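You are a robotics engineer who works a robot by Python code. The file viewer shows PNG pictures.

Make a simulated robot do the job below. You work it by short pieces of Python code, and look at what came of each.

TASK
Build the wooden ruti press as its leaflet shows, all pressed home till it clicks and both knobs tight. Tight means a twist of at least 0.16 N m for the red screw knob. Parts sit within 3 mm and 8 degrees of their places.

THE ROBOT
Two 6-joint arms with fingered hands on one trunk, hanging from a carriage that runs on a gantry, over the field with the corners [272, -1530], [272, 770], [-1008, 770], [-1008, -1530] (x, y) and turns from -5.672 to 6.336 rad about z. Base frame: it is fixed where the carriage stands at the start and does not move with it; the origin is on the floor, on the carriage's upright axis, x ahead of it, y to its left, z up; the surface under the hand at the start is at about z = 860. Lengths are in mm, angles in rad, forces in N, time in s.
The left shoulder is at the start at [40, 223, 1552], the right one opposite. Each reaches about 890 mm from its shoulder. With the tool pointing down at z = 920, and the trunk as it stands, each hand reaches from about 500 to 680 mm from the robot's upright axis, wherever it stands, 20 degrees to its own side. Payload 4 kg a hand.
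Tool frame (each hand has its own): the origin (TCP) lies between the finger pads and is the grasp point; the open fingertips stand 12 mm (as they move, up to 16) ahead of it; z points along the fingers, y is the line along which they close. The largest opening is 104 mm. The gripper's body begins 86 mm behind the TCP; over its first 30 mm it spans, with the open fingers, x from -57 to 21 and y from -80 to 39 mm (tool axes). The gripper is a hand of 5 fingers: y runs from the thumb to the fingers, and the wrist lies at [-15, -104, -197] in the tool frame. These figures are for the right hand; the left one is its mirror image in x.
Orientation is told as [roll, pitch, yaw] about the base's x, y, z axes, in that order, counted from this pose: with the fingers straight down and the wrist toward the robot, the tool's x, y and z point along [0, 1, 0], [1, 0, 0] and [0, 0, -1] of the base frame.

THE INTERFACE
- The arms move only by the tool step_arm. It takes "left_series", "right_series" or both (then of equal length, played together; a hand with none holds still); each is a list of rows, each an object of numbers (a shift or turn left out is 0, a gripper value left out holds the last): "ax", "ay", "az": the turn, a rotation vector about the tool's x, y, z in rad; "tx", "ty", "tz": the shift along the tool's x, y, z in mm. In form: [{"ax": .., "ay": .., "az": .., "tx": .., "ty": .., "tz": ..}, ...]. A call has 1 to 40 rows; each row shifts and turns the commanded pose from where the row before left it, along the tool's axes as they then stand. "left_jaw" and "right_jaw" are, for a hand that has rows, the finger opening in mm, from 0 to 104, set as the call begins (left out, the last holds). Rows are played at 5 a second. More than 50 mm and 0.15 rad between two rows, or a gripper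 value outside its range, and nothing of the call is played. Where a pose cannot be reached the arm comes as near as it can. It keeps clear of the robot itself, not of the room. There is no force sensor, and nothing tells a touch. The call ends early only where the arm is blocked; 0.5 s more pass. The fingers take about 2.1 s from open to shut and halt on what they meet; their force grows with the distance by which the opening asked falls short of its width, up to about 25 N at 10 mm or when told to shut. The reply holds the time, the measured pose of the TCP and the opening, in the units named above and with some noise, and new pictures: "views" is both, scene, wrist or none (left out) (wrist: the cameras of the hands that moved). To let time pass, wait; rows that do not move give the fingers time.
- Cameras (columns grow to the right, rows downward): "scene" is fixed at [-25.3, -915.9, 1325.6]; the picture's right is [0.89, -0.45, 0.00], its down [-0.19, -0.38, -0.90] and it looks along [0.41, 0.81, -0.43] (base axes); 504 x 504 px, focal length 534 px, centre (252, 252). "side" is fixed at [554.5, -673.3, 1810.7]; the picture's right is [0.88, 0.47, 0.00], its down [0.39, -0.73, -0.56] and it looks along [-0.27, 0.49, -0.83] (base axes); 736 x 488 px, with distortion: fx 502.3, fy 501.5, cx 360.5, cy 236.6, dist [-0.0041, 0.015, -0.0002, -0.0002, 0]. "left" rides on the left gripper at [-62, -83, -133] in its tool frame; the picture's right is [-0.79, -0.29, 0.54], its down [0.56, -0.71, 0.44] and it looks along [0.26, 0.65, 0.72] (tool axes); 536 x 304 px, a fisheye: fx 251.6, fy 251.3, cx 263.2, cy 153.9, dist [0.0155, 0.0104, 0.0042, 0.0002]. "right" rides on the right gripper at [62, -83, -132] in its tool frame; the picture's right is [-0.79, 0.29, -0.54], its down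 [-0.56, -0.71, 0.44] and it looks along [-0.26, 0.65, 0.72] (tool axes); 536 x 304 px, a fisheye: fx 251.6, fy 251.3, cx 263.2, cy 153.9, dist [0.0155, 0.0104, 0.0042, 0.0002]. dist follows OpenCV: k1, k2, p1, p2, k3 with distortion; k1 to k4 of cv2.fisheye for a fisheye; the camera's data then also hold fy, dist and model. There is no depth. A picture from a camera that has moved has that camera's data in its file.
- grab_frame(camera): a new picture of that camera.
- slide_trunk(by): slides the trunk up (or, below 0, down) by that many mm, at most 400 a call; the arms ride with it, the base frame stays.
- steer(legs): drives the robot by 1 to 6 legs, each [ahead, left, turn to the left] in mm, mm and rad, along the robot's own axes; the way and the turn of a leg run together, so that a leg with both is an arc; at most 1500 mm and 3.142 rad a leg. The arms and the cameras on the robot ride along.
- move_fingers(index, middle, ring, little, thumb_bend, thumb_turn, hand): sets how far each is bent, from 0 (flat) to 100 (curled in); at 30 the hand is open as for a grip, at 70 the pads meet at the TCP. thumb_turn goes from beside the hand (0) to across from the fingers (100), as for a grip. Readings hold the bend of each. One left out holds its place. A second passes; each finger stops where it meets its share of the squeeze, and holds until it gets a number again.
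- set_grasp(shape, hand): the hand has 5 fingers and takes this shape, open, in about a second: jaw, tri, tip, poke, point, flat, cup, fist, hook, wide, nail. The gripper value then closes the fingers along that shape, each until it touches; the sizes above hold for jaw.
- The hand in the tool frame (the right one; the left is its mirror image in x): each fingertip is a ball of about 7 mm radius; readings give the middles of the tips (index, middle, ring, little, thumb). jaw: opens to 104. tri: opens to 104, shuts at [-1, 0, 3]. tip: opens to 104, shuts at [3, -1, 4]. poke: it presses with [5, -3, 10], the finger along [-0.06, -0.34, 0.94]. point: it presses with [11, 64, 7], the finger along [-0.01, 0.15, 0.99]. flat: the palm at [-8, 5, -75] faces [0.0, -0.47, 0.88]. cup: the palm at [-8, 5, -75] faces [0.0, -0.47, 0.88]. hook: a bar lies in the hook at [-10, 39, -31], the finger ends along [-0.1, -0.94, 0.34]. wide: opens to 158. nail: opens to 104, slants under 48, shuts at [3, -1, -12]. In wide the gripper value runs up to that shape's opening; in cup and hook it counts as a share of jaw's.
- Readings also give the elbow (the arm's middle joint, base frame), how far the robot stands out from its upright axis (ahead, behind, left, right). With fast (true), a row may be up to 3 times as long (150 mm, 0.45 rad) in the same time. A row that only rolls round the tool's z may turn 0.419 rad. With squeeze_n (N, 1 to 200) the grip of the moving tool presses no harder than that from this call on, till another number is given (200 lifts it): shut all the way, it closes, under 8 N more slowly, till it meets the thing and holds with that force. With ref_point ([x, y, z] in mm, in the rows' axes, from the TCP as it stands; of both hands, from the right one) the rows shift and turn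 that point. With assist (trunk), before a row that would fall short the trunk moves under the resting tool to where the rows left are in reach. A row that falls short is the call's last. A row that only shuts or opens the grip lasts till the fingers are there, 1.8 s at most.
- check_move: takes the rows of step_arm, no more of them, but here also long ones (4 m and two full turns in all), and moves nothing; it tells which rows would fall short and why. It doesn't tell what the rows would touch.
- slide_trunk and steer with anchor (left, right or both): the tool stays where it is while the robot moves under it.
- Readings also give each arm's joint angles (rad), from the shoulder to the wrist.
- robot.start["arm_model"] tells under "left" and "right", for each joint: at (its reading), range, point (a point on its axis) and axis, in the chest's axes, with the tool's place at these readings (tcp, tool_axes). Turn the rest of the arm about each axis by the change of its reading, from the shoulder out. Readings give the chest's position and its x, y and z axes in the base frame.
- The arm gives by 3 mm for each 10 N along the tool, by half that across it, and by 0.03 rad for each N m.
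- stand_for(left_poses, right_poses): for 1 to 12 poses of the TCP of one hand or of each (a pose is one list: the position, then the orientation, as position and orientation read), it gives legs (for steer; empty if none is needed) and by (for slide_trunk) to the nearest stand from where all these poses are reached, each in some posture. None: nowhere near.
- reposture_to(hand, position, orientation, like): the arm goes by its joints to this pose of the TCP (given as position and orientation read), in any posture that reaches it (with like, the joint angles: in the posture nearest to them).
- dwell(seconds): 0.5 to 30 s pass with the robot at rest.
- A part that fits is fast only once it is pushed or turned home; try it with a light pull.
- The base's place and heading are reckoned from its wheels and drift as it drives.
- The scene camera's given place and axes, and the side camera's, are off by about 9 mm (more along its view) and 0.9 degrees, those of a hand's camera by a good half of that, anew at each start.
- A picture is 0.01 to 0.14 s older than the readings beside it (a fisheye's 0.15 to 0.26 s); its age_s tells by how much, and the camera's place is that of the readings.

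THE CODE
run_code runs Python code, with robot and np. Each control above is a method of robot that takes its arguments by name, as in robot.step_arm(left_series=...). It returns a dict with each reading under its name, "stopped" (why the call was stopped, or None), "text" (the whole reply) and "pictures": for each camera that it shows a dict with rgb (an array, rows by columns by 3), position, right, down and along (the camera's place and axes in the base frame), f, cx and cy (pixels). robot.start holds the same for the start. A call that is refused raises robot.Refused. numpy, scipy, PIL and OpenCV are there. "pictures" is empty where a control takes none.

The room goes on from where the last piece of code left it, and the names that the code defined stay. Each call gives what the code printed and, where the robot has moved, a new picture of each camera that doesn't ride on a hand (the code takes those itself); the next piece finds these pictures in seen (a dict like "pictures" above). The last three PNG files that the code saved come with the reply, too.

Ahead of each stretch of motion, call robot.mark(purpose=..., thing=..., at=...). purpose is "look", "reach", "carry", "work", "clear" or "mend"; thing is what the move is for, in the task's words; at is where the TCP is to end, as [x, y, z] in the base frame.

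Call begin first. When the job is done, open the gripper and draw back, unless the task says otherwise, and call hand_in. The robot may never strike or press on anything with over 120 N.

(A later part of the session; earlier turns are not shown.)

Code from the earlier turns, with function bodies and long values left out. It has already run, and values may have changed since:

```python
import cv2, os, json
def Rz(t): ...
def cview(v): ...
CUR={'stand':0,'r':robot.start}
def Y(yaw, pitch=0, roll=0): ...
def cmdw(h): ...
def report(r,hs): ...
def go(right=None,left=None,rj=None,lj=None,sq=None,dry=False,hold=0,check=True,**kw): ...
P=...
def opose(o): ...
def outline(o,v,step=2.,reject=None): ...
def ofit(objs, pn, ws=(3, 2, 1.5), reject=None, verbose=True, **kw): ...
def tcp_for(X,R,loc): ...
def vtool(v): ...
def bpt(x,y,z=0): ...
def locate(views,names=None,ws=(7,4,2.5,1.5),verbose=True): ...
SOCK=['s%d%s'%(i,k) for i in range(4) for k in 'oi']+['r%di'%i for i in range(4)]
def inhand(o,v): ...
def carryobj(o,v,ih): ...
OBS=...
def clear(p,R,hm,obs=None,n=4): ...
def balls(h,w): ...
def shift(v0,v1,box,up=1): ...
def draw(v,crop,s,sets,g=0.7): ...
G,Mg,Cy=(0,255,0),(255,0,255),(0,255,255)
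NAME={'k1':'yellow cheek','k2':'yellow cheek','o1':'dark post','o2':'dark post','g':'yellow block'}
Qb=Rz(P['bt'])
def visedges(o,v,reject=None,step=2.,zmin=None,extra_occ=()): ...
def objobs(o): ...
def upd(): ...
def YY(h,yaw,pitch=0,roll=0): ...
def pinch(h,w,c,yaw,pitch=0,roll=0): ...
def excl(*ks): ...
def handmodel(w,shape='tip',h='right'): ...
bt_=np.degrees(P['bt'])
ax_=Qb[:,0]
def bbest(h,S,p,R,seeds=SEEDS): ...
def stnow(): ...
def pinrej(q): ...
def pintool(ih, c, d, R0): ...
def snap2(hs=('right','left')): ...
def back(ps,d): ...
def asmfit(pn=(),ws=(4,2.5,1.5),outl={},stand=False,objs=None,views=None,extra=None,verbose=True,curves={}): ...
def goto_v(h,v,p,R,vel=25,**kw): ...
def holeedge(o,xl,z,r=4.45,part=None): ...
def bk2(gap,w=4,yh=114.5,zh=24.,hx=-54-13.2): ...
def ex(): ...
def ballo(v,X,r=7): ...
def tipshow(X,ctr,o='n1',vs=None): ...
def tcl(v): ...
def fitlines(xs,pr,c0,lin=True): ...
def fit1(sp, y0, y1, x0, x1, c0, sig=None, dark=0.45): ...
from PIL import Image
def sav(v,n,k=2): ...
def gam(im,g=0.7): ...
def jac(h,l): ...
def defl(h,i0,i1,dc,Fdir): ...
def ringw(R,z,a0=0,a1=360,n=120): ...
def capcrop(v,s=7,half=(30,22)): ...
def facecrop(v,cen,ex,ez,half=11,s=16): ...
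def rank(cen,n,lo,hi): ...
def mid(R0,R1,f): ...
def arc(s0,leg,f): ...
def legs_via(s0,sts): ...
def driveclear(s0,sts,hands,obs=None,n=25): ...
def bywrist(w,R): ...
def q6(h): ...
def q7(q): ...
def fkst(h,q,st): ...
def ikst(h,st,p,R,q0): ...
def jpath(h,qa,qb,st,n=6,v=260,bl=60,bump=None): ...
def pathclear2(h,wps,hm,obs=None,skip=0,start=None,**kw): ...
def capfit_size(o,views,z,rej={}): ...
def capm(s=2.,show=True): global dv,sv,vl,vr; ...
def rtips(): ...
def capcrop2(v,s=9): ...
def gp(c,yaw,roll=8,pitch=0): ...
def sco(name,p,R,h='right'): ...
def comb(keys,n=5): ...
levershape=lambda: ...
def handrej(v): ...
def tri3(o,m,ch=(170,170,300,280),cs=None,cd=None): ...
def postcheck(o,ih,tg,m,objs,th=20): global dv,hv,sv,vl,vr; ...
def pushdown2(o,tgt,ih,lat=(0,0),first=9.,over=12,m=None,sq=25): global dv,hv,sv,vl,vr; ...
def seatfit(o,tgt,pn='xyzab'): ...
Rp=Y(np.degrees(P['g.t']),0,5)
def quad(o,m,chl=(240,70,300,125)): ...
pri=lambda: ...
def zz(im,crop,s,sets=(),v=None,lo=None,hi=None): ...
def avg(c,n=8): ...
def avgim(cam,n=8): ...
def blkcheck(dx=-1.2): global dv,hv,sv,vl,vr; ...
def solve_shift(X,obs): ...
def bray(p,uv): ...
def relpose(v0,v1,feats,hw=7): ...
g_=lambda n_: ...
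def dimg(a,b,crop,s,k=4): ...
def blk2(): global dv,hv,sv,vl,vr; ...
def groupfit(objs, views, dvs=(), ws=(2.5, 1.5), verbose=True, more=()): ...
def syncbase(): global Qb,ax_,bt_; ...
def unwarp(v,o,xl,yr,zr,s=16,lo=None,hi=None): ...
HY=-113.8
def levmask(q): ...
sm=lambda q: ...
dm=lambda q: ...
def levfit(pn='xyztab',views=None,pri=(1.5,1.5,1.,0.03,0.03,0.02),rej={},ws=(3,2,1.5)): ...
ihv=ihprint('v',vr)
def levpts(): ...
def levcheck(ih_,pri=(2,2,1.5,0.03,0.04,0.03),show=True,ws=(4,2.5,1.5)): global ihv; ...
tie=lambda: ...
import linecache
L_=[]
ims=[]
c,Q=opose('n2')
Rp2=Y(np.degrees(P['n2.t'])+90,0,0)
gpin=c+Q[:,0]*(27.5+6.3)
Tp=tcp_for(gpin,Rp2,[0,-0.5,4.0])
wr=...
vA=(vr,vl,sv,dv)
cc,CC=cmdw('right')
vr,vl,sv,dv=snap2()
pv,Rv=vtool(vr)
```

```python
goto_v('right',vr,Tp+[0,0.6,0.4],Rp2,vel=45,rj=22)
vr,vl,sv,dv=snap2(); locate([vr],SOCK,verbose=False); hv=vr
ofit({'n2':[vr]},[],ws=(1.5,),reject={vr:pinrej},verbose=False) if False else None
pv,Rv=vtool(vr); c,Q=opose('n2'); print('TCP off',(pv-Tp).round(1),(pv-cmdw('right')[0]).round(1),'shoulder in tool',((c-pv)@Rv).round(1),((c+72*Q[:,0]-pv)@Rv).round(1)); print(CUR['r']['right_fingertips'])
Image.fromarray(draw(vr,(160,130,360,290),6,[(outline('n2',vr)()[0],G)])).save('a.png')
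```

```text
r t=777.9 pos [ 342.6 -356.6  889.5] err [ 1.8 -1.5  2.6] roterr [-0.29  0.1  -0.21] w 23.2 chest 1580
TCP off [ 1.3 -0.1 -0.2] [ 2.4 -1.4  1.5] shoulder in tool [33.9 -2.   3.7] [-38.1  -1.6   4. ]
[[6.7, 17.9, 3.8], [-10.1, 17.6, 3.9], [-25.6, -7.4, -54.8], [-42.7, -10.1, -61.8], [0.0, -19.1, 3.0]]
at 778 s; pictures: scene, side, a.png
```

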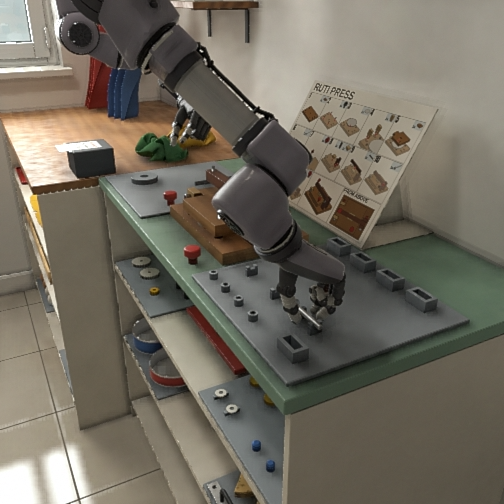

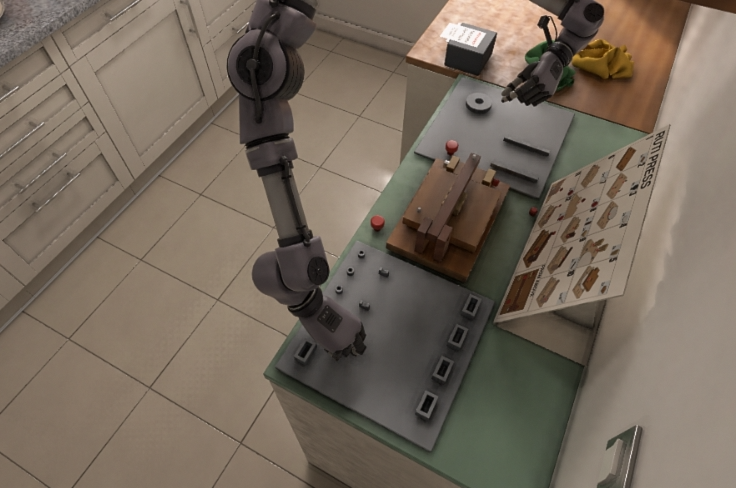

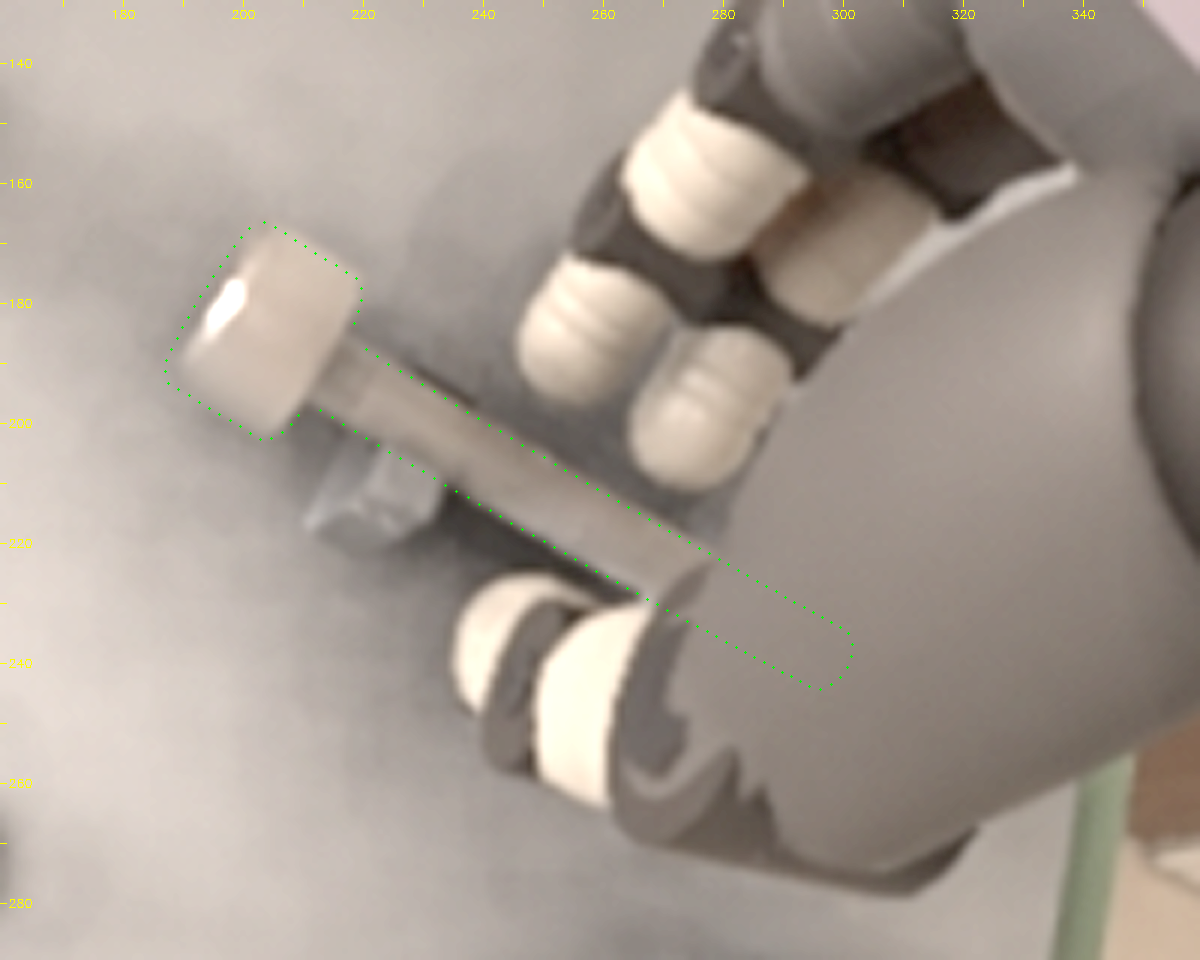

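```python
cc,CC=cmdw('right'); v0=vr
go(right=[(cc+[-1.6,0,0.0],CC,6)],rj=0,sq=18,hold=4)
print(CUR['r']['right_fingertips'])
vr,vl,sv,dv=snap2(); locate([vr],SOCK,verbose=False); hv=vr
pv,Rv=vtool(vr); c,Q=opose('n2'); print('TCP off',(pv-Tp).round(1),(pv-cmdw('right')[0]).round(1),'shoulder in tool',((c-pv)@Rv).round(1),((c+72*Q[:,0]-pv)@Rv).round(1))
Image.fromarray(draw(vr,(160,130,360,290),6,[(outline('n2',vr)()[0],G)])).save('a.png')
```

```text
r t=780.2 pos [ 342.5 -355.9  887.5] err [ 3.3 -0.7  0.6] roterr [-0.23 -0.01 -0.1 ] w 3.8 chest 1580
[[6.1, 6.3, 4.0], [-10.7, 7.3, 3.3], [-27.3, -5.7, -65.4], [-42.7, -8.8, -69.4], [-0.1, -8.3, 2.0]]
TCP off [ 0.5  0.1 -1.5] [ 2.8 -0.9  0.1] shoulder in tool [33.7 -1.2  2.4] [-38.3  -0.8   2.5]
at 780 s; pictures: scene, side, a.png
```

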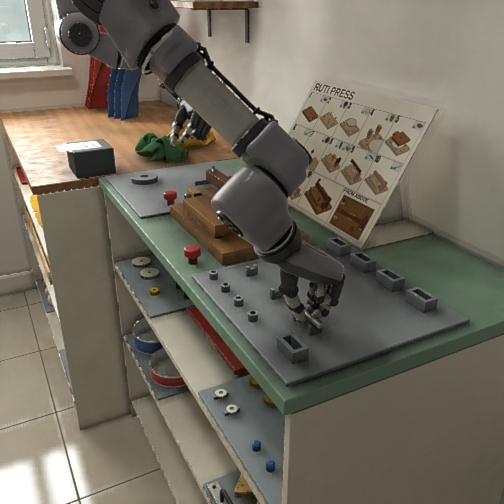

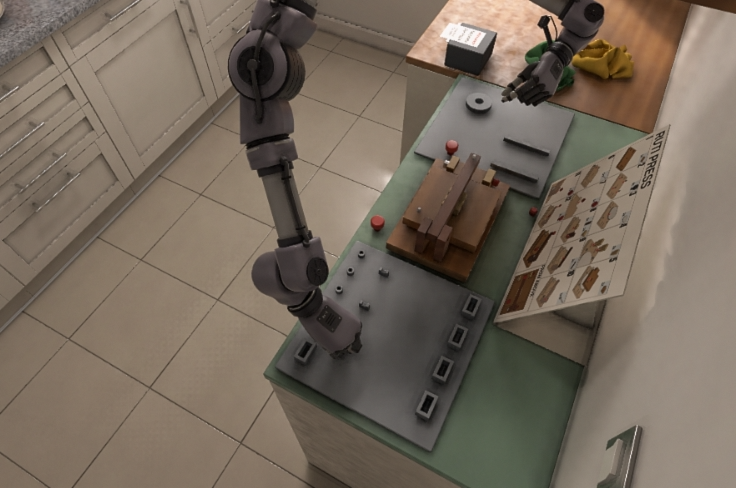

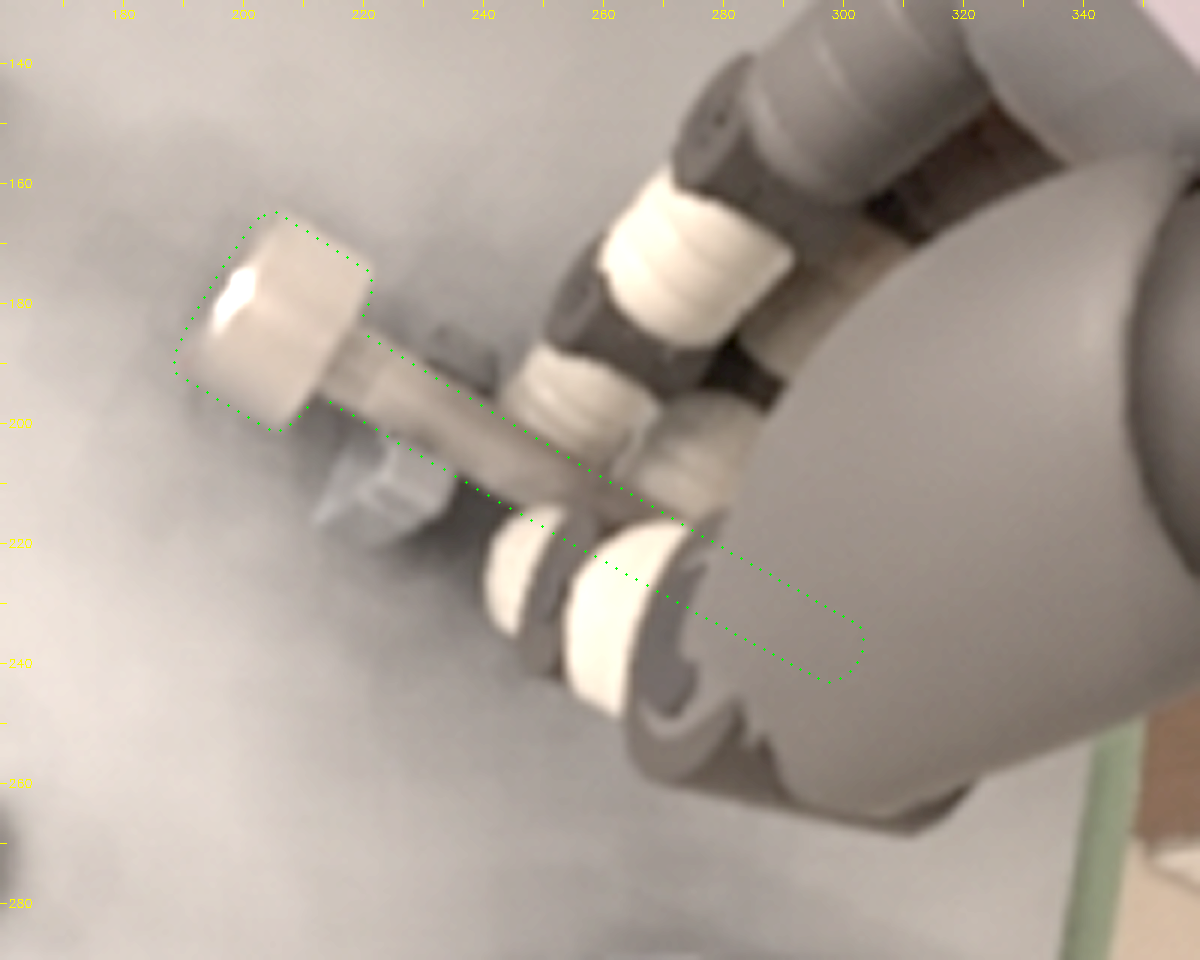

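```python
ihp=inhand('n2',vr); vG=vr
HZ2=64.0
Rf=YY('right',90+bt_,0,0)
def pin2pose(gap,ih_,dy=0,dz=0,R0=None): return pintool(ih_,bpt(-31-gap-P['nL2'],-115+dy,HZ2+dz),ax_,Rf if R0 is None else R0)
pre=pin2pose(7,ihp); cc,CC=cmdw('right'); print(pre[0],clear(*pin2pose(-19.5,ihp),handmodel(4,'tri'),excl('pin2')))
wr=[(cc+[0,0,30],CC,70,15),(np.array([330,-270,965.]),Y(35,0,0),170,40),(pre[0]+[-14,-22,8],pre[1],150,14),(pre[0],pre[1],50)]
pp_=np.array([ihp[0]+s*ihp[1][:,0] for s in np.linspace(-13,72,18)]); hmP=(pp_,np.where(np.linspace(-13,72,18)<=0,10,4.))
print(pathclear2('right',wr,hmP,obs=excl('pin2','rests'))); print(pathclear2('right',wr,handmodel(4,'tri'),obs=excl('pin2'),skip=2))
robot.mark(purpose='carry',thing='short pin',at=[float(x) for x in pre[0]])
go(right=wr)
vr,vl,sv,dv=snap2(); hv=vr
print('head shift',shift(vG,vr,(190,168,218,198)))
asmfit(ws=(5,3,1.5)); carryobj('n2',vr,ihp)
Image.fromarray(draw(vr,(100,100,440,304),4,[(outline('n2',vr)()[0],G),(visedges('o1',vr)()[0],Mg),(holeedge('o1',-9,64)()[0],Cy)])).save('a.png')
```

```text
[333.809 -83.464 953.686] {'o1': 0.8, 'lever': 17.0, 'o2': 26.1, 'lid': 28.7}
{'o1': (3.2, 79), 'mat': (8.1, 0), 'table': (16.1, 0), 'lever': (22.5, 79), 's5': (35.4, 0)}
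{'rests': (1.1, 2), 'mat': (11.8, 2), 'o1': (16.9, 79), 'table': (19.8, 2), 'lid': (28.5, 79)}
r t=784.5 pos [335.3 -85.1 953. ] err [ 1.5 -1.6 -0.7] roterr [-0.17 -0.05 -0.35] w 0.0 chest 1580
head shift [-0.02 -1.86  1.08  1.3 ]
n 861 med px 0.25 
{'L@R291': 112, 'Bs@R291': 284, 'k2@R291': 25, 'o1@R291': 52, 'o2@R291': 97, 'v@R291': 34, 'L@L291': 81, 'Bs@L291': 39, 'k2@L291': 29, 'o1@L291': 11, 'o2@L291': 20, 'g@L291': 10, 'v@L291': 55} {'R291': [-0.5, 1.2, -0.3], 'L291': [-0.9, 1.3, -1.4]}
at 784 s; pictures: scene, side, a.png
```

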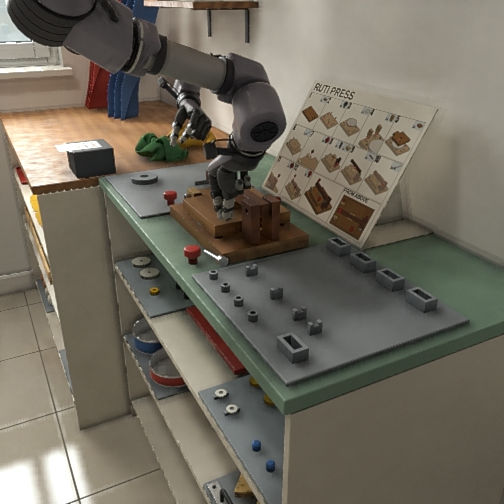

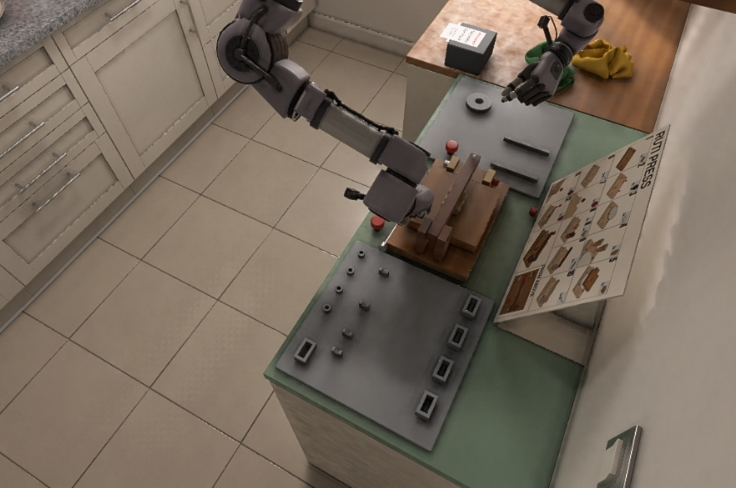

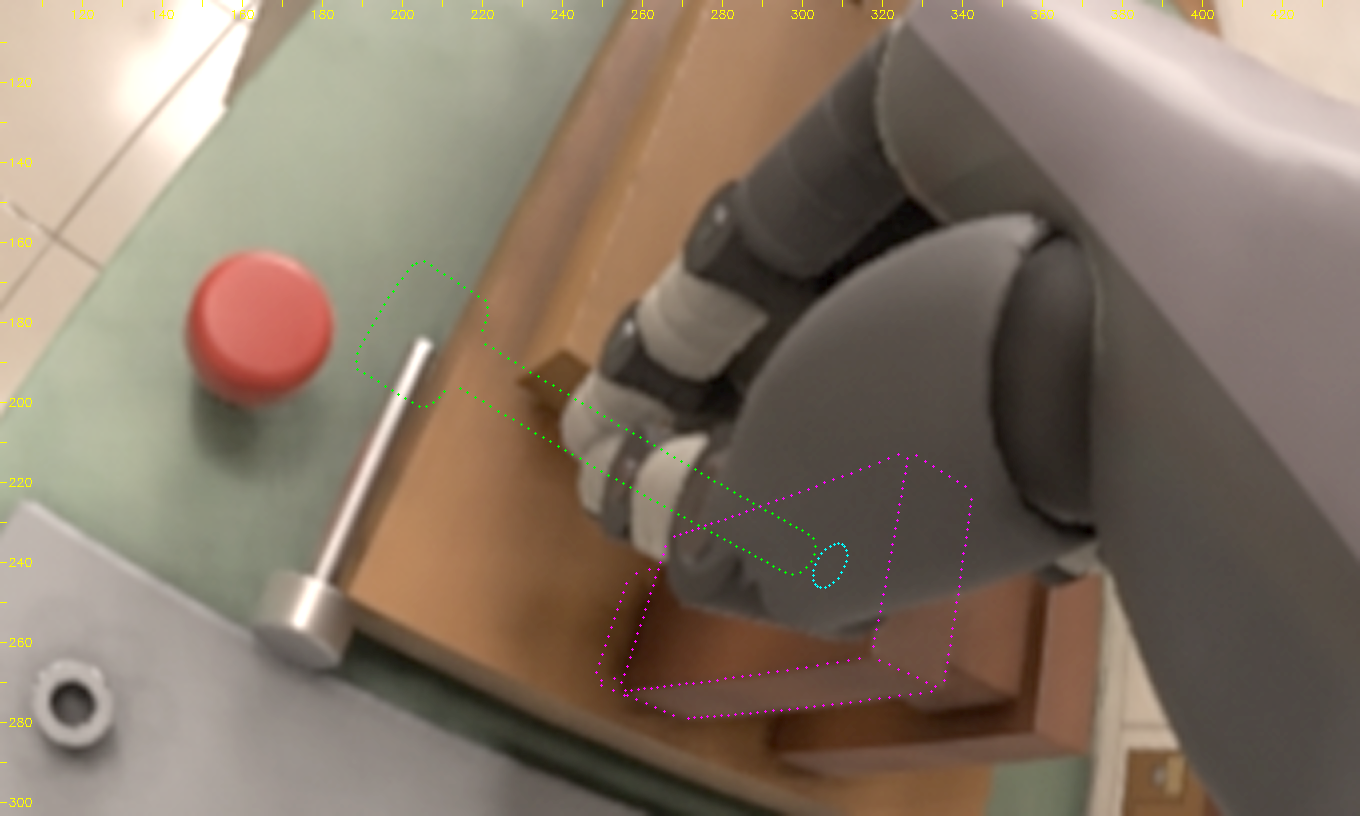

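```python
print(P['bw'],P['bl'])
p_=cview(vr)
def onz(v,uv,z):
    p=cview(v); d=bray(p,np.array(uv,float)); return p['position']+d*(z-p['position'][2])/d[2]
tip=onz(vr,(205.5,185),863.3); sh=onz(vr,(178.5,247),869); print(tip,sh,np.linalg.norm(tip-sh), (sh-bpt(0,0,0))@Qb,(tip-bpt(0,0,0))@Qb)
d=(tip-sh)/np.linalg.norm(tip-sh); P.update({'n2.x':sh[0],'n2.y':sh[1],'n2.z':sh[2],'n2.t':np.arctan2(d[1],d[0]),'n2.a':0.,'n2.b':-np.arcsin(d[2])})
print(opose('n2'))
ofit({'n2':[vr,sv,dv]},['n2.'+k for k in 'xyztb'],ws=(3,2,1.5))
c,Q=opose('n2'); print('shoulder',c,'tip',c+72*Q[:,0],'base-local',((c-bpt(0,0,0))@Qb).round(1),((c+72*Q[:,0]-bpt(0,0,0))@Qb).round(1))
a=draw(vr,(120,150,260,290),6,[(outline('n2',vr)()[0],G)]); b=draw(sv,(175,230,245,290),10,[(outline('n2',sv)()[0],G)]); d_=draw(dv,(360,205,420,275),10,[(outline('n2',dv)()[0],G)])
Image.fromarray(a).save('a.png'); Image.fromarray(np.hstack([np.pad(b,((0,100),(0,0),(0,0))),d_])).save('b.png')
print('knob A',shift('S279',sv,(182,243,202,266)),'lever',shift('D288',dv,(455,152,480,185)))
```

```text
95.22033536245944 142.21672807768405
[309.47  -39.663 863.3  ] [ 312.019 -109.71   869.   ] 70.32436956390504 [ -98.279 -140.044  -18.227] [-100.287  -69.98   -23.927]
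(array([ 312.019, -109.71 ,  869.   ]), array([[-0.036, -0.999, -0.003],
       [ 0.996, -0.036,  0.081],
       [-0.081,  0.   ,  0.997]]))
n 130 med px 0.41 n2.x=311.1(0.11) n2.y=-111.6(0.15) n2.z=874.4(0.35) n2.t=1.63(0.0031) n2.b=0.157(0.0067)
{'n2@R291': 64, 'n2@S291': 29, 'n2@D291': 32}
shoulder [ 311.116 -111.59   874.429] tip [306.745 -40.609 863.181] base-local [ -99.2 -141.9  -12.8] [-103.   -70.9  -24. ]
knob A [ 0.03  0.03  1.01 -0.01] lever [0.   0.01 1.   0.18]
at 784 s; pictures: a.png, b.png
```

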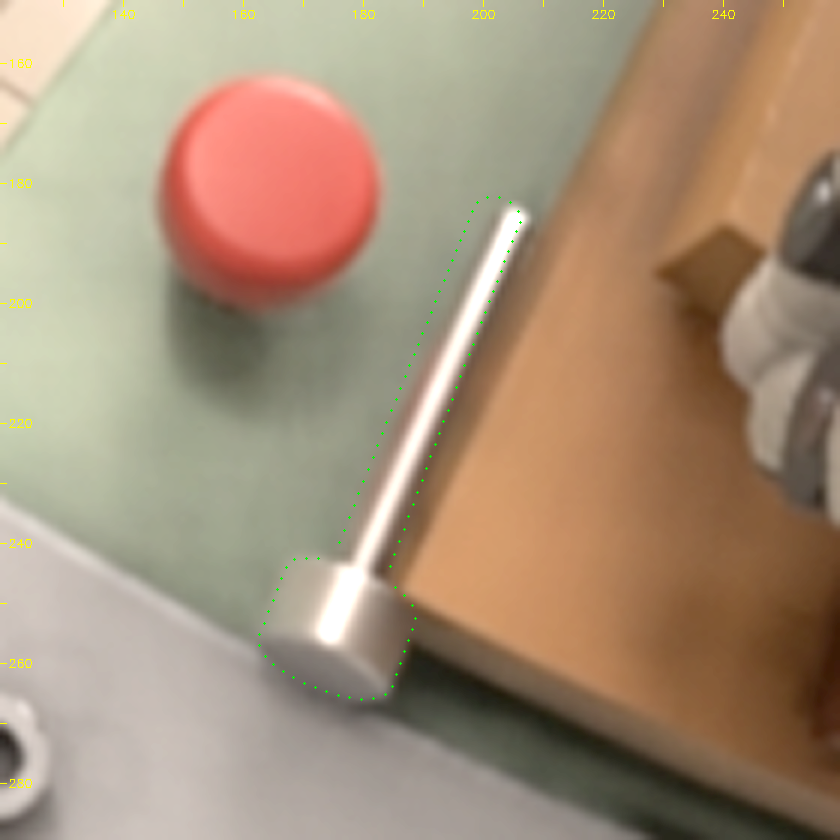

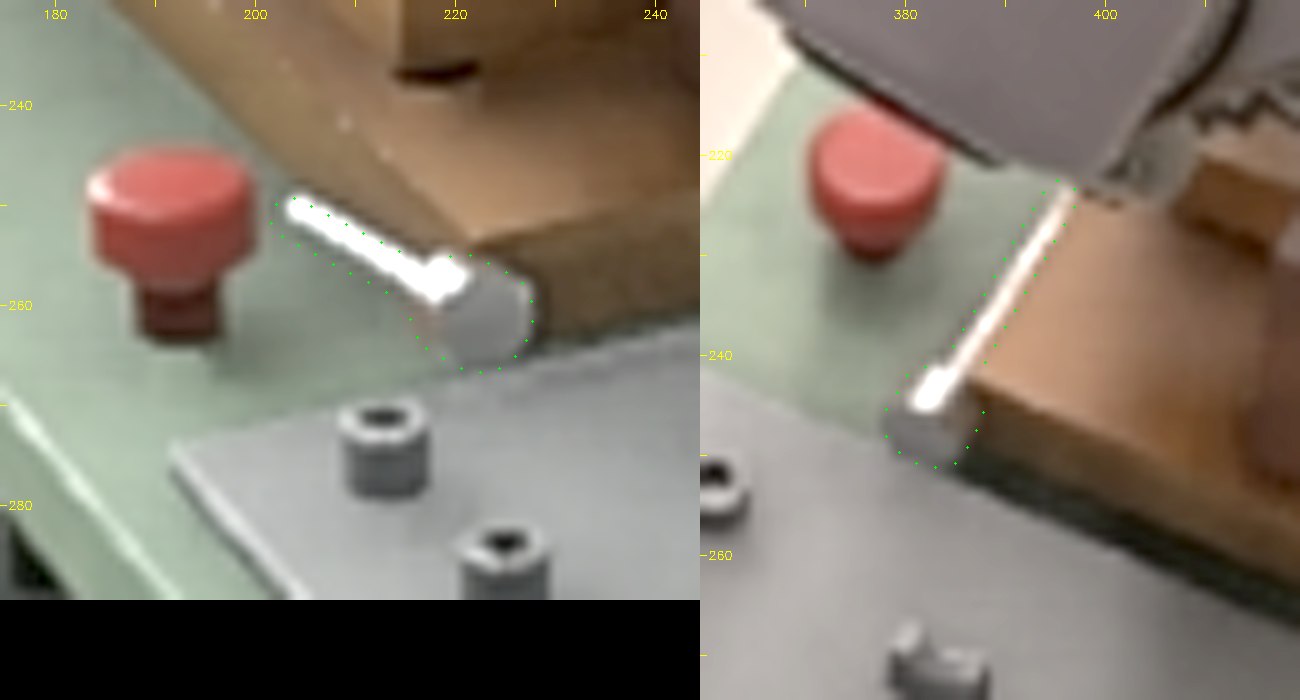

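```python
upd(); OBS['lever']=objobs('v')
c,Q=opose('n2'); hc=c-7.6*Q[:,0]; print('head centre',hc, (hc-bpt(0,0,0))@Qb)
S0=np.array([stnow()],float)
for roll in (0,10,20):
    ps=pinch('right',19.6,hc,0,0,roll); print(roll,ps[0].round(1),bbest('right',S0,*ps)[0].round(2),clear(*ps,handmodel(19.6,'tip'),excl('pin2')),clear(*ps,handmodel(30,'tip'),excl('pin2')))
for yaw in (-90,):
  for pitch in (0,-15,15,-30,30):
    for roll in (10,20,30):
        o=[]
        for xh in (-31-7.6-80,-31-7.6):
            ps=pinch('right',19.6,bpt(xh,-115,64),yaw,pitch,roll); s,q=bbest('right',S0,*ps); o.append((round(s[0],2),q[0].round(2).tolist()))
        print(pitch,roll,o[0][0],o[1],clear(*ps,handmodel(19.6,'tip'),excl('pin2'),n=2))
```

```text
head centre [ 311.578 -119.083  875.616] [ -98.793 -149.413  -11.611]
0 [ 311.  -122.5  880.3] [-0.06] {'base': -0.7, 'mat': 5.1, 'table': 9.0, 'knobA': 20.8} {'base': -0.2, 'mat': 5.2, 'table': 8.9, 'knobA': 20.1}
10 [ 311.  -123.2  879.6] [0.04] {'base': -0.1, 'mat': 5.1, 'table': 9.1, 'rests': 16.9} {'base': 0.4, 'mat': 5.1, 'table': 9.2, 'rests': 16.9}
20 [ 311.  -123.8  878.8] [0.1] {'base': -0.0, 'mat': 5.0, 'rests': 8.3, 'table': 9.2} {'base': 0.5, 'mat': 5.1, 'rests': 8.3, 'table': 9.4}
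0 10 0.11 (np.float64(0.1), [-0.5, -0.09, 1.65, -0.8, -1.19, 2.06]) {'o1': -0.5, 'lever': 18.9}
0 20 0.13 (np.float64(0.11), [-0.58, -0.08, 1.65, -0.87, -0.99, 2.26]) {'o1': -0.4, 'lever': 19.0}
0 30 0.18 (np.float64(0.14), [-0.64, -0.05, 1.6, -1.0, -0.81, 2.54]) {'o1': -0.3, 'lever': 19.1}
-15 10 0.04 (np.float64(0.03), [-0.47, -0.16, 1.46, -1.18, -1.19, 2.3]) {'o1': -0.5, 'lever': 18.9}
-15 20 0.08 (np.float64(0.06), [-0.54, -0.13, 1.45, -1.28, -1.04, 2.52]) {'o1': -0.4, 'lever': 19.0}
-15 30 0.01 (np.float64(0.1), [-0.59, -0.09, 1.41, -1.42, -0.92, 2.8]) {'o1': -0.3, 'lever': 19.1}
15 10 0.25 (np.float64(0.23), [-0.52, 0.04, 1.79, -0.37, -1.26, 1.92]) {'o1': -0.5, 'lever': 18.9}
15 20 0.26 (np.float64(0.23), [-0.6, 0.04, 1.79, -0.41, -1.05, 2.07]) {'o1': -0.4, 'lever': 19.0}
15 30 0.24 (np.float64(0.23), [-0.67, 0.04, 1.75, -0.51, -0.82, 2.28]) {'o1': -0.3, 'lever': 19.1}
-30 10 0.02 (np.float64(0.02), [-0.4, -0.17, 1.21, -1.49, -1.31, 2.55]) {'o1': -0.5, 'lever': 18.9}
-30 20 0.06 (np.float64(0.05), [-0.46, -0.14, 1.22, -1.59, -1.2, 2.76]) {'o1': -0.4, 'lever': 19.0}
-30 30 -0.5 (np.float64(-0.03), [-0.51, -0.1, 1.19, -1.72, -1.12, 2.98]) {'o1': -0.3, 'lever': 19.1}
30 10 0.23 (np.float64(0.27), [-0.53, 0.24, 1.85, 0.08, -1.29, 1.89]) {'o1': -0.5, 'lever': 18.9}
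30 20 0.24 (np.float64(0.27), [-0.62, 0.23, 1.86, 0.04, -1.08, 2.02]) {'o1': -0.4, 'lever': 19.0}
30 30 0.22 (np.float64(0.28), [-0.69, 0.2, 1.83, -0.04, -0.85, 2.16]) {'o1': -0.3, 'lever': 19.1}
at 784 s; pictures: none, as the robot has not moved
```

```python
hc=c-7.8*Q[:,0]; pk=pinch('right',19.6,hc,0,0,15); cc,CC=cmdw('right')
hov=(pk[0]+[0,-17,62],pk[1])
wr=[(cc+[-14,-22,8],Y(70,0,3),120,20),(hov[0],hov[1],140)]
print(pathclear2('right',wr,handmodel(0,'tri'),obs=excl('pin2')),clear(*hov,handmodel(104,'tip')),clear(*hov,handmodel(104,'tri')))
robot.mark(purpose='mend',thing='short pin',at=[float(x) for x in pk[0]])
go(right=wr)
r_=robot.set_grasp(shape='tip',hand='right'); report(r_,['right'])
vr,vl,sv,dv=snap2(); hv=vr
asmfit(ws=(5,3,1.5),views=[vr]); print((vtool(vr)[0]-cmdw('right')[0]).round(1))
Image.fromarray(draw(vr,(60,60,400,304),4,[(outline('n2',vr)()[0],G),(visedges('Bs',vr)()[0],Mg)])).save('a.png')
```

```text
{'o1': (16.9, 0), 'lid': (29.9, 0), 'lever': (30.6, 0), 'stud2': (38.8, 0), 'o2': (43.3, 0)} {'o1': 29.8, 'lever': 43.9, 'base': 51.0, 'knobA': 53.0} {'o1': 29.8, 'rests': 43.2, 'lever': 43.9, 'base': 51.0}
r t=788.2 pos [ 312.  -141.3  941.1] err [ 0.9 -0.5 -0.2] roterr [ 0.01 -0.02 -0.05] w 0.0 chest 1580
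r t=789.1 pos [ 312.1 -141.2  941. ] err [ 1.  -0.4 -0.3] roterr [-0.11  0.01  0.07] w 96.6 chest 1580
n 971 med px 0.24 
{'L@R292': 315, 'Bs@R292': 209, 'k2@R292': 7, 'o1@R292': 79, 'o2@R292': 67, 'g@R292': 38, 'v@R292': 250} {'R292': [0.2, -1.2, 0.7]}
[ 1.9 -0.7  0.6]
at 795 s; pictures: scene, side, a.png
```

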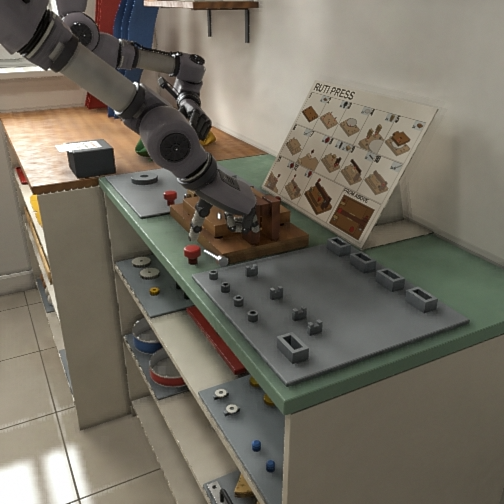

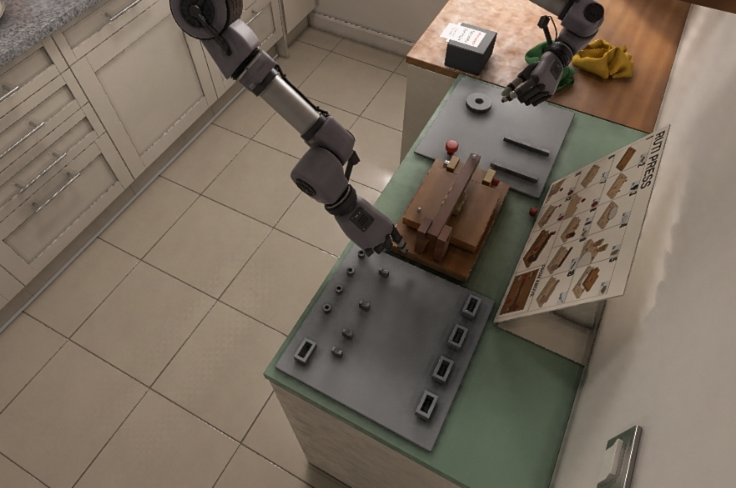

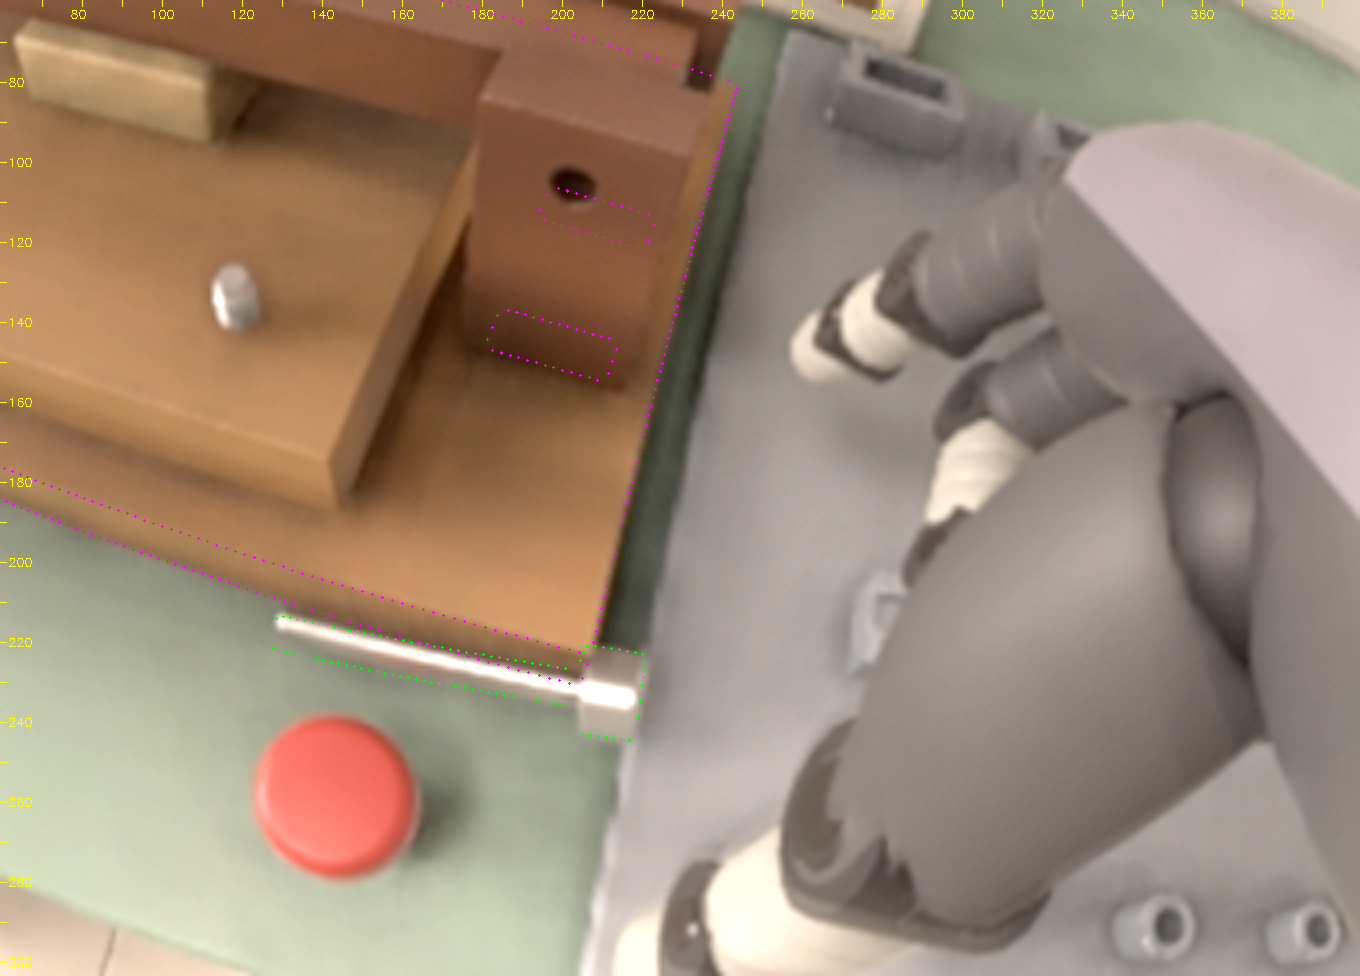

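```python
vr,vl,sv,dv=snap2(); hv=vr; asmfit(ws=(3,2,1.5),views=[vr],verbose=False)
ofit({'n2':[vr,'R291',sv,dv]},['n2.'+k for k in 'xyztb'],ws=(2,1.5))
c,Q=opose('n2'); print('shoulder',c,'tip',c+72*Q[:,0],'base-local',((c-bpt(0,0,0))@Qb).round(1),((c+72*Q[:,0]-bpt(0,0,0))@Qb).round(1))
print('mat edge',onz(vr,(222,222),867.3),onz(vr,(217,246),867.3))
keep={k:P['v.'+k] for k in 'xyztab'}
asmfit(['v.x','v.y','v.z','v.t','v.a'],ws=(2,1.5),views=[vr,'R291',sv,dv],verbose=False); cv,Qv=opose('v'); print('lever hole',((cv+Qv@[0,HY,12]-bpt(0,-115,64))@Qb).round(2))
a=draw(vr,(120,195,240,255),12,[(outline('n2',vr)()[0],G),(visedges('Bs',vr)()[0],Mg)]); b=draw(vr,(150,55,270,120),12,[(visedges('v',vr,extra_occ=['o1'])()[0],G),(visedges('o1',vr)()[0],Mg),(holeedge('o1',-9,64)()[0],Cy)],g=0.6)
Image.fromarray(np.vstack([a,b])).save('a.png')
```

```text
n 191 med px 0.46 n2.x=311.0(0.095) n2.y=-112.0(0.12) n2.z=874.9(0.3) n2.t=1.63(0.0025) n2.b=0.165(0.0064)
{'n2@R293': 69, 'n2@R291': 60, 'n2@S293': 29, 'n2@D293': 28}
shoulder [ 311.012 -112.001  874.922] tip [306.525 -41.117 863.114] base-local [ -99.3 -142.3  -12.3] [-103.2  -71.4  -24.1]
mat edge [ 326.585 -125.503  867.3  ] [ 303.017 -125.527  867.3  ]
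lever hole [-1.06 -0.88  0.76]
at 803 s; pictures: a.png
```

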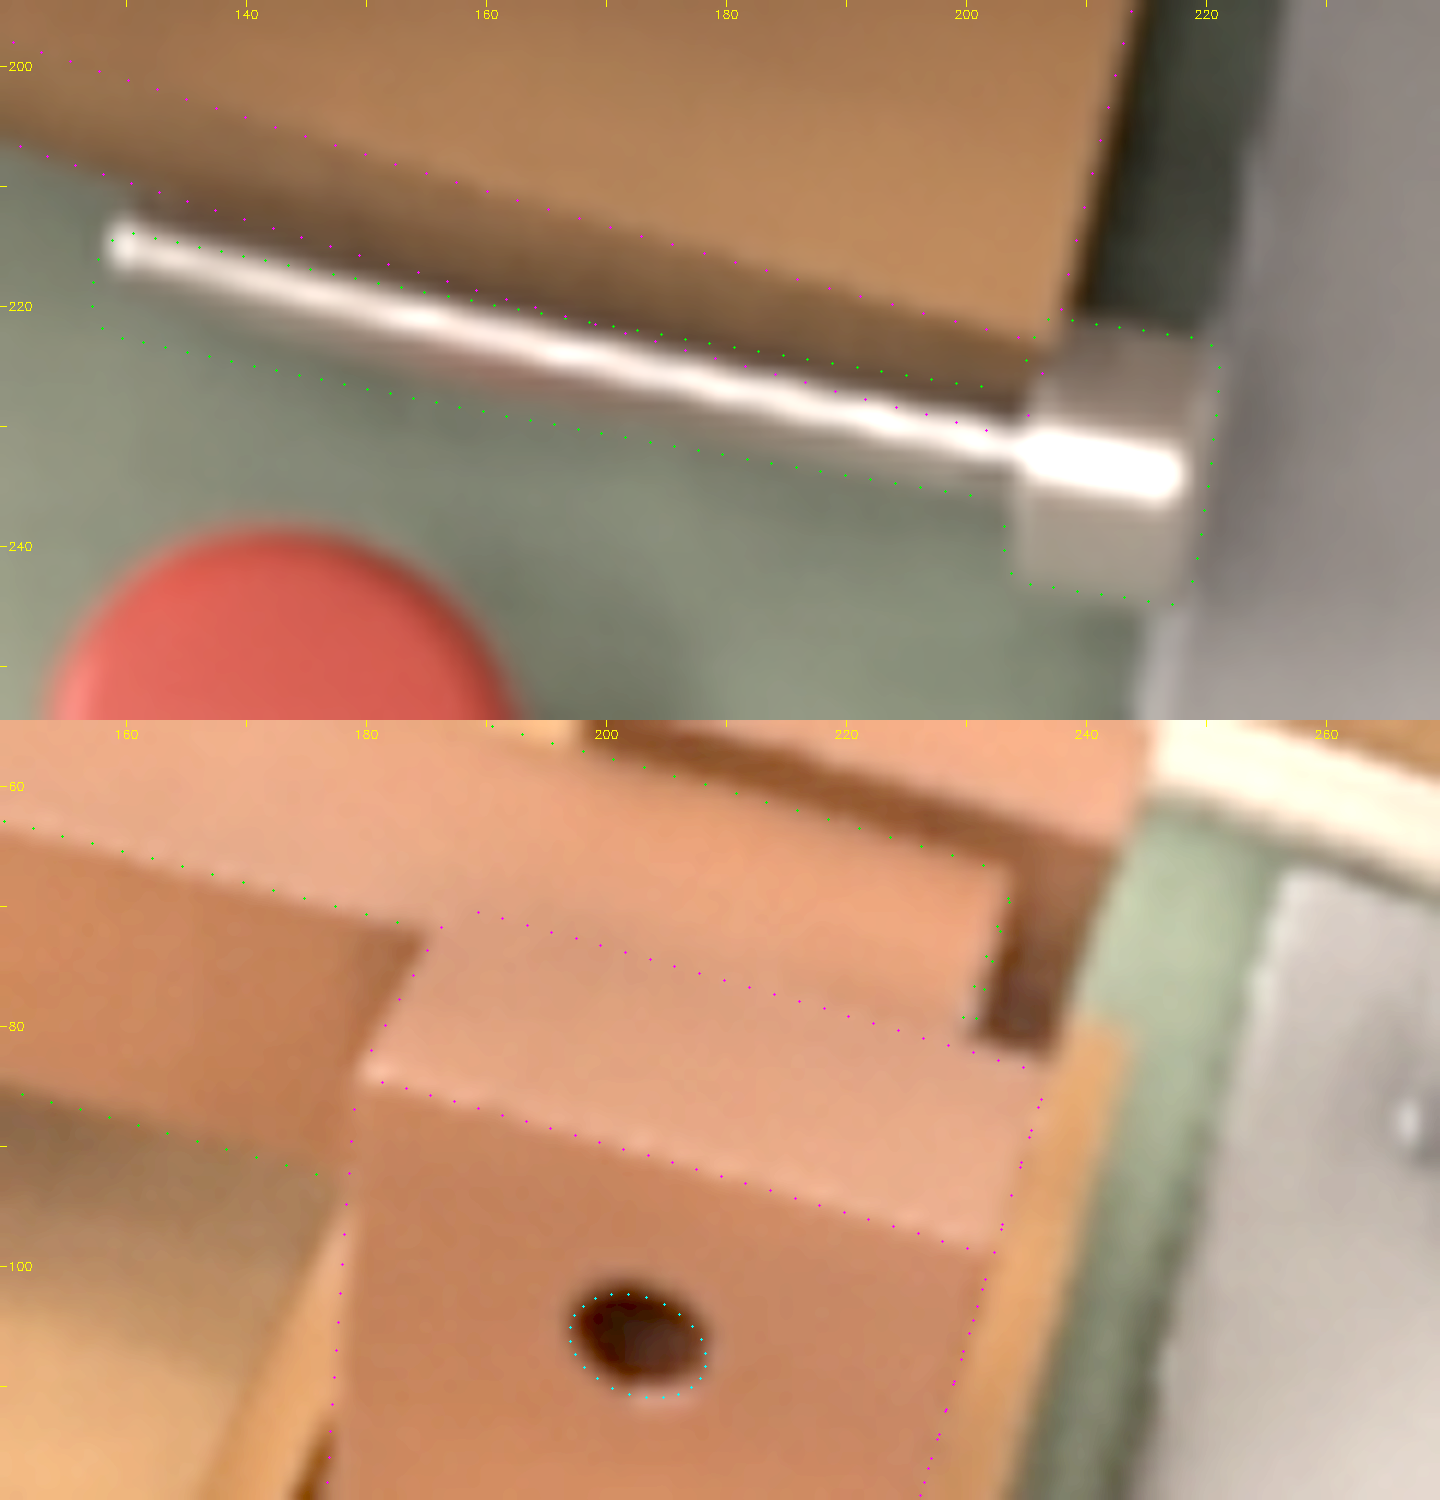

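```python
hc=np.array([311.4,-119.9,876.0]); pk=pinch('right',19.6,hc,1.5,0,15)
print(clear(*pk,handmodel(19.6,'tip'),excl('pin2')))
pv,Rv=vtool(vr); cc,CC=cmdw('right'); e_=pv-cc
pre=back(pk,24); pre=(pre[0]+[0,-1,0],pre[1])
go(right=[(pre[0]-e_,pre[1]@Rv.T@CC,26)],rj=31,sq=200)
vr,vl,sv,dv=snap2(); hv=vr; asmfit(ws=(4,2.5,1.5),views=[vr],verbose=False); pv,Rv=vtool(vr)
print('off',(pv-pre[0]).round(1),'err',(pv-cmdw('right')[0]).round(1)); print(CUR['r']['right_fingertips'],balls('right',31),balls('right',19.6))
Image.fromarray(draw(vr,(140,130,340,290),6,[(outline('n2',vr)()[0],G),(visedges('Bs',vr)()[0],Mg)])).save('a.png')
```

```text
{'base': 0.3, 'mat': 4.5, 'table': 9.5, 'rests': 12.4}
r t=807.0 pos [ 310.6 -131.6  901.8] err [ 1.9 -0.6 -0.5] roterr [-0.13  0.14 -0.12] w 29.5 chest 1580
off [-0.  -1.1  1.7] err [ 1.9 -1.8  2.1]
[[6.6, 22.4, 3.3], [-9.9, -2.6, -47.2], [-25.3, -7.0, -54.6], [-41.7, -9.8, -62.1], [0.3, -23.3, 2.6]] [[  7.195  22.5     5.   ]
 [  0.    -23.5     4.3  ]] [[  6.682  16.8     5.   ]
 [  0.    -17.8     4.3  ]]
at 807 s; pictures: scene, side, a.png
```

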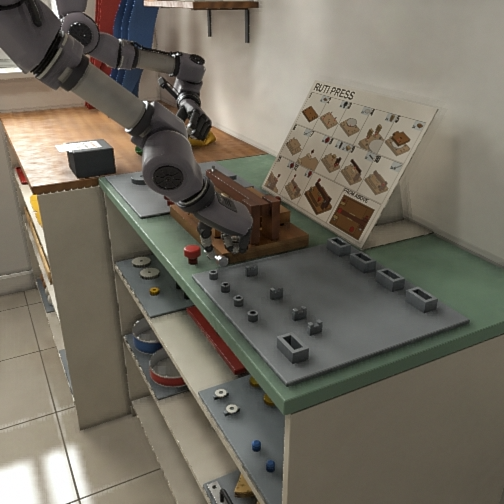

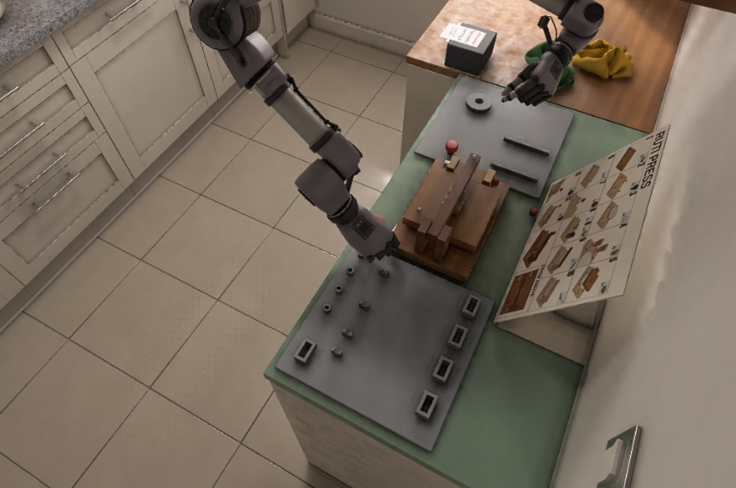

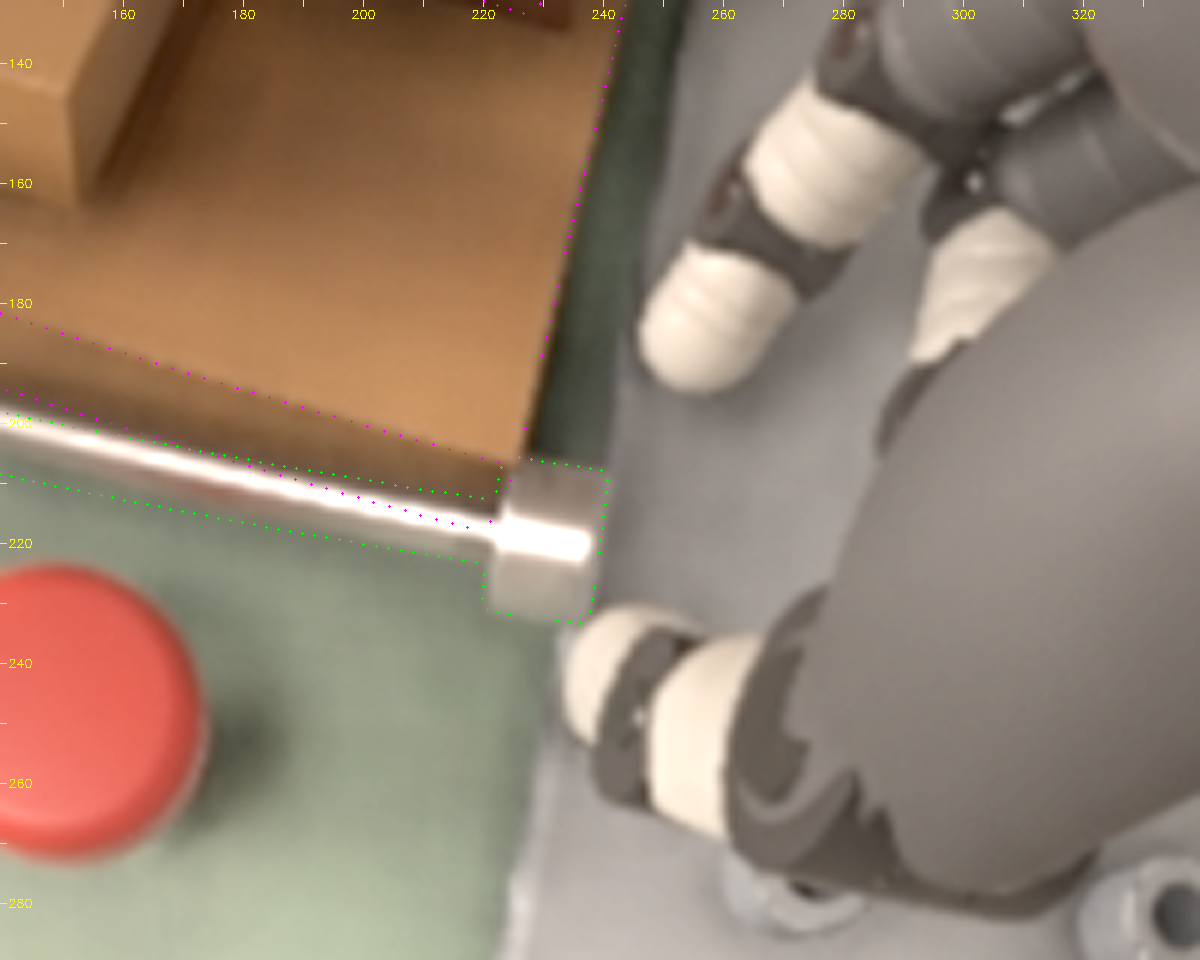

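```python
pk=pinch('right',19.6,[311.4,-120.0,875.0],1.5,0,15); cc,CC=cmdw('right'); e_=pv-cc
go(right=[(pk[0]+[0,-1.5,8]-e_,pk[1]@Rv.T@CC,30,4),(pk[0]-e_,pk[1]@Rv.T@CC,18)])
vr,vl,sv,dv=snap2(); hv=vr; asmfit(ws=(4,2.5,1.5),views=[vr],verbose=False); pv,Rv=vtool(vr)
print('off',(pv-pk[0]).round(1),'err',(pv-cmdw('right')[0]).round(1)); print('tips',(pv+np.array(CUR['r']['right_fingertips'])[[0,4]]@Rv.T).round(1))
Image.fromarray(draw(vr,(140,130,340,290),6,[(outline('n2',vr)()[0],G),(visedges('Bs',vr)()[0],Mg)])).save('a.png')
Image.fromarray(draw(sv,(185,225,255,285),12,[(outline('n2',sv)()[0],G)])).save('b.png')
```

```text
r t=808.5 pos [ 311.8 -124.3  875.7] err [ 2.8 -1.6 -0.8] roterr [-0.31  0.29 -0.36] w 29.4 chest 1580
off [-0.4  0.  -1.1] err [ 1.6 -1.7  1. ]
tips [[ 333.8 -121.   875.2]
 [ 287.7 -119.6  875.9]]
at 809 s; pictures: scene, side, a.png, b.png
```

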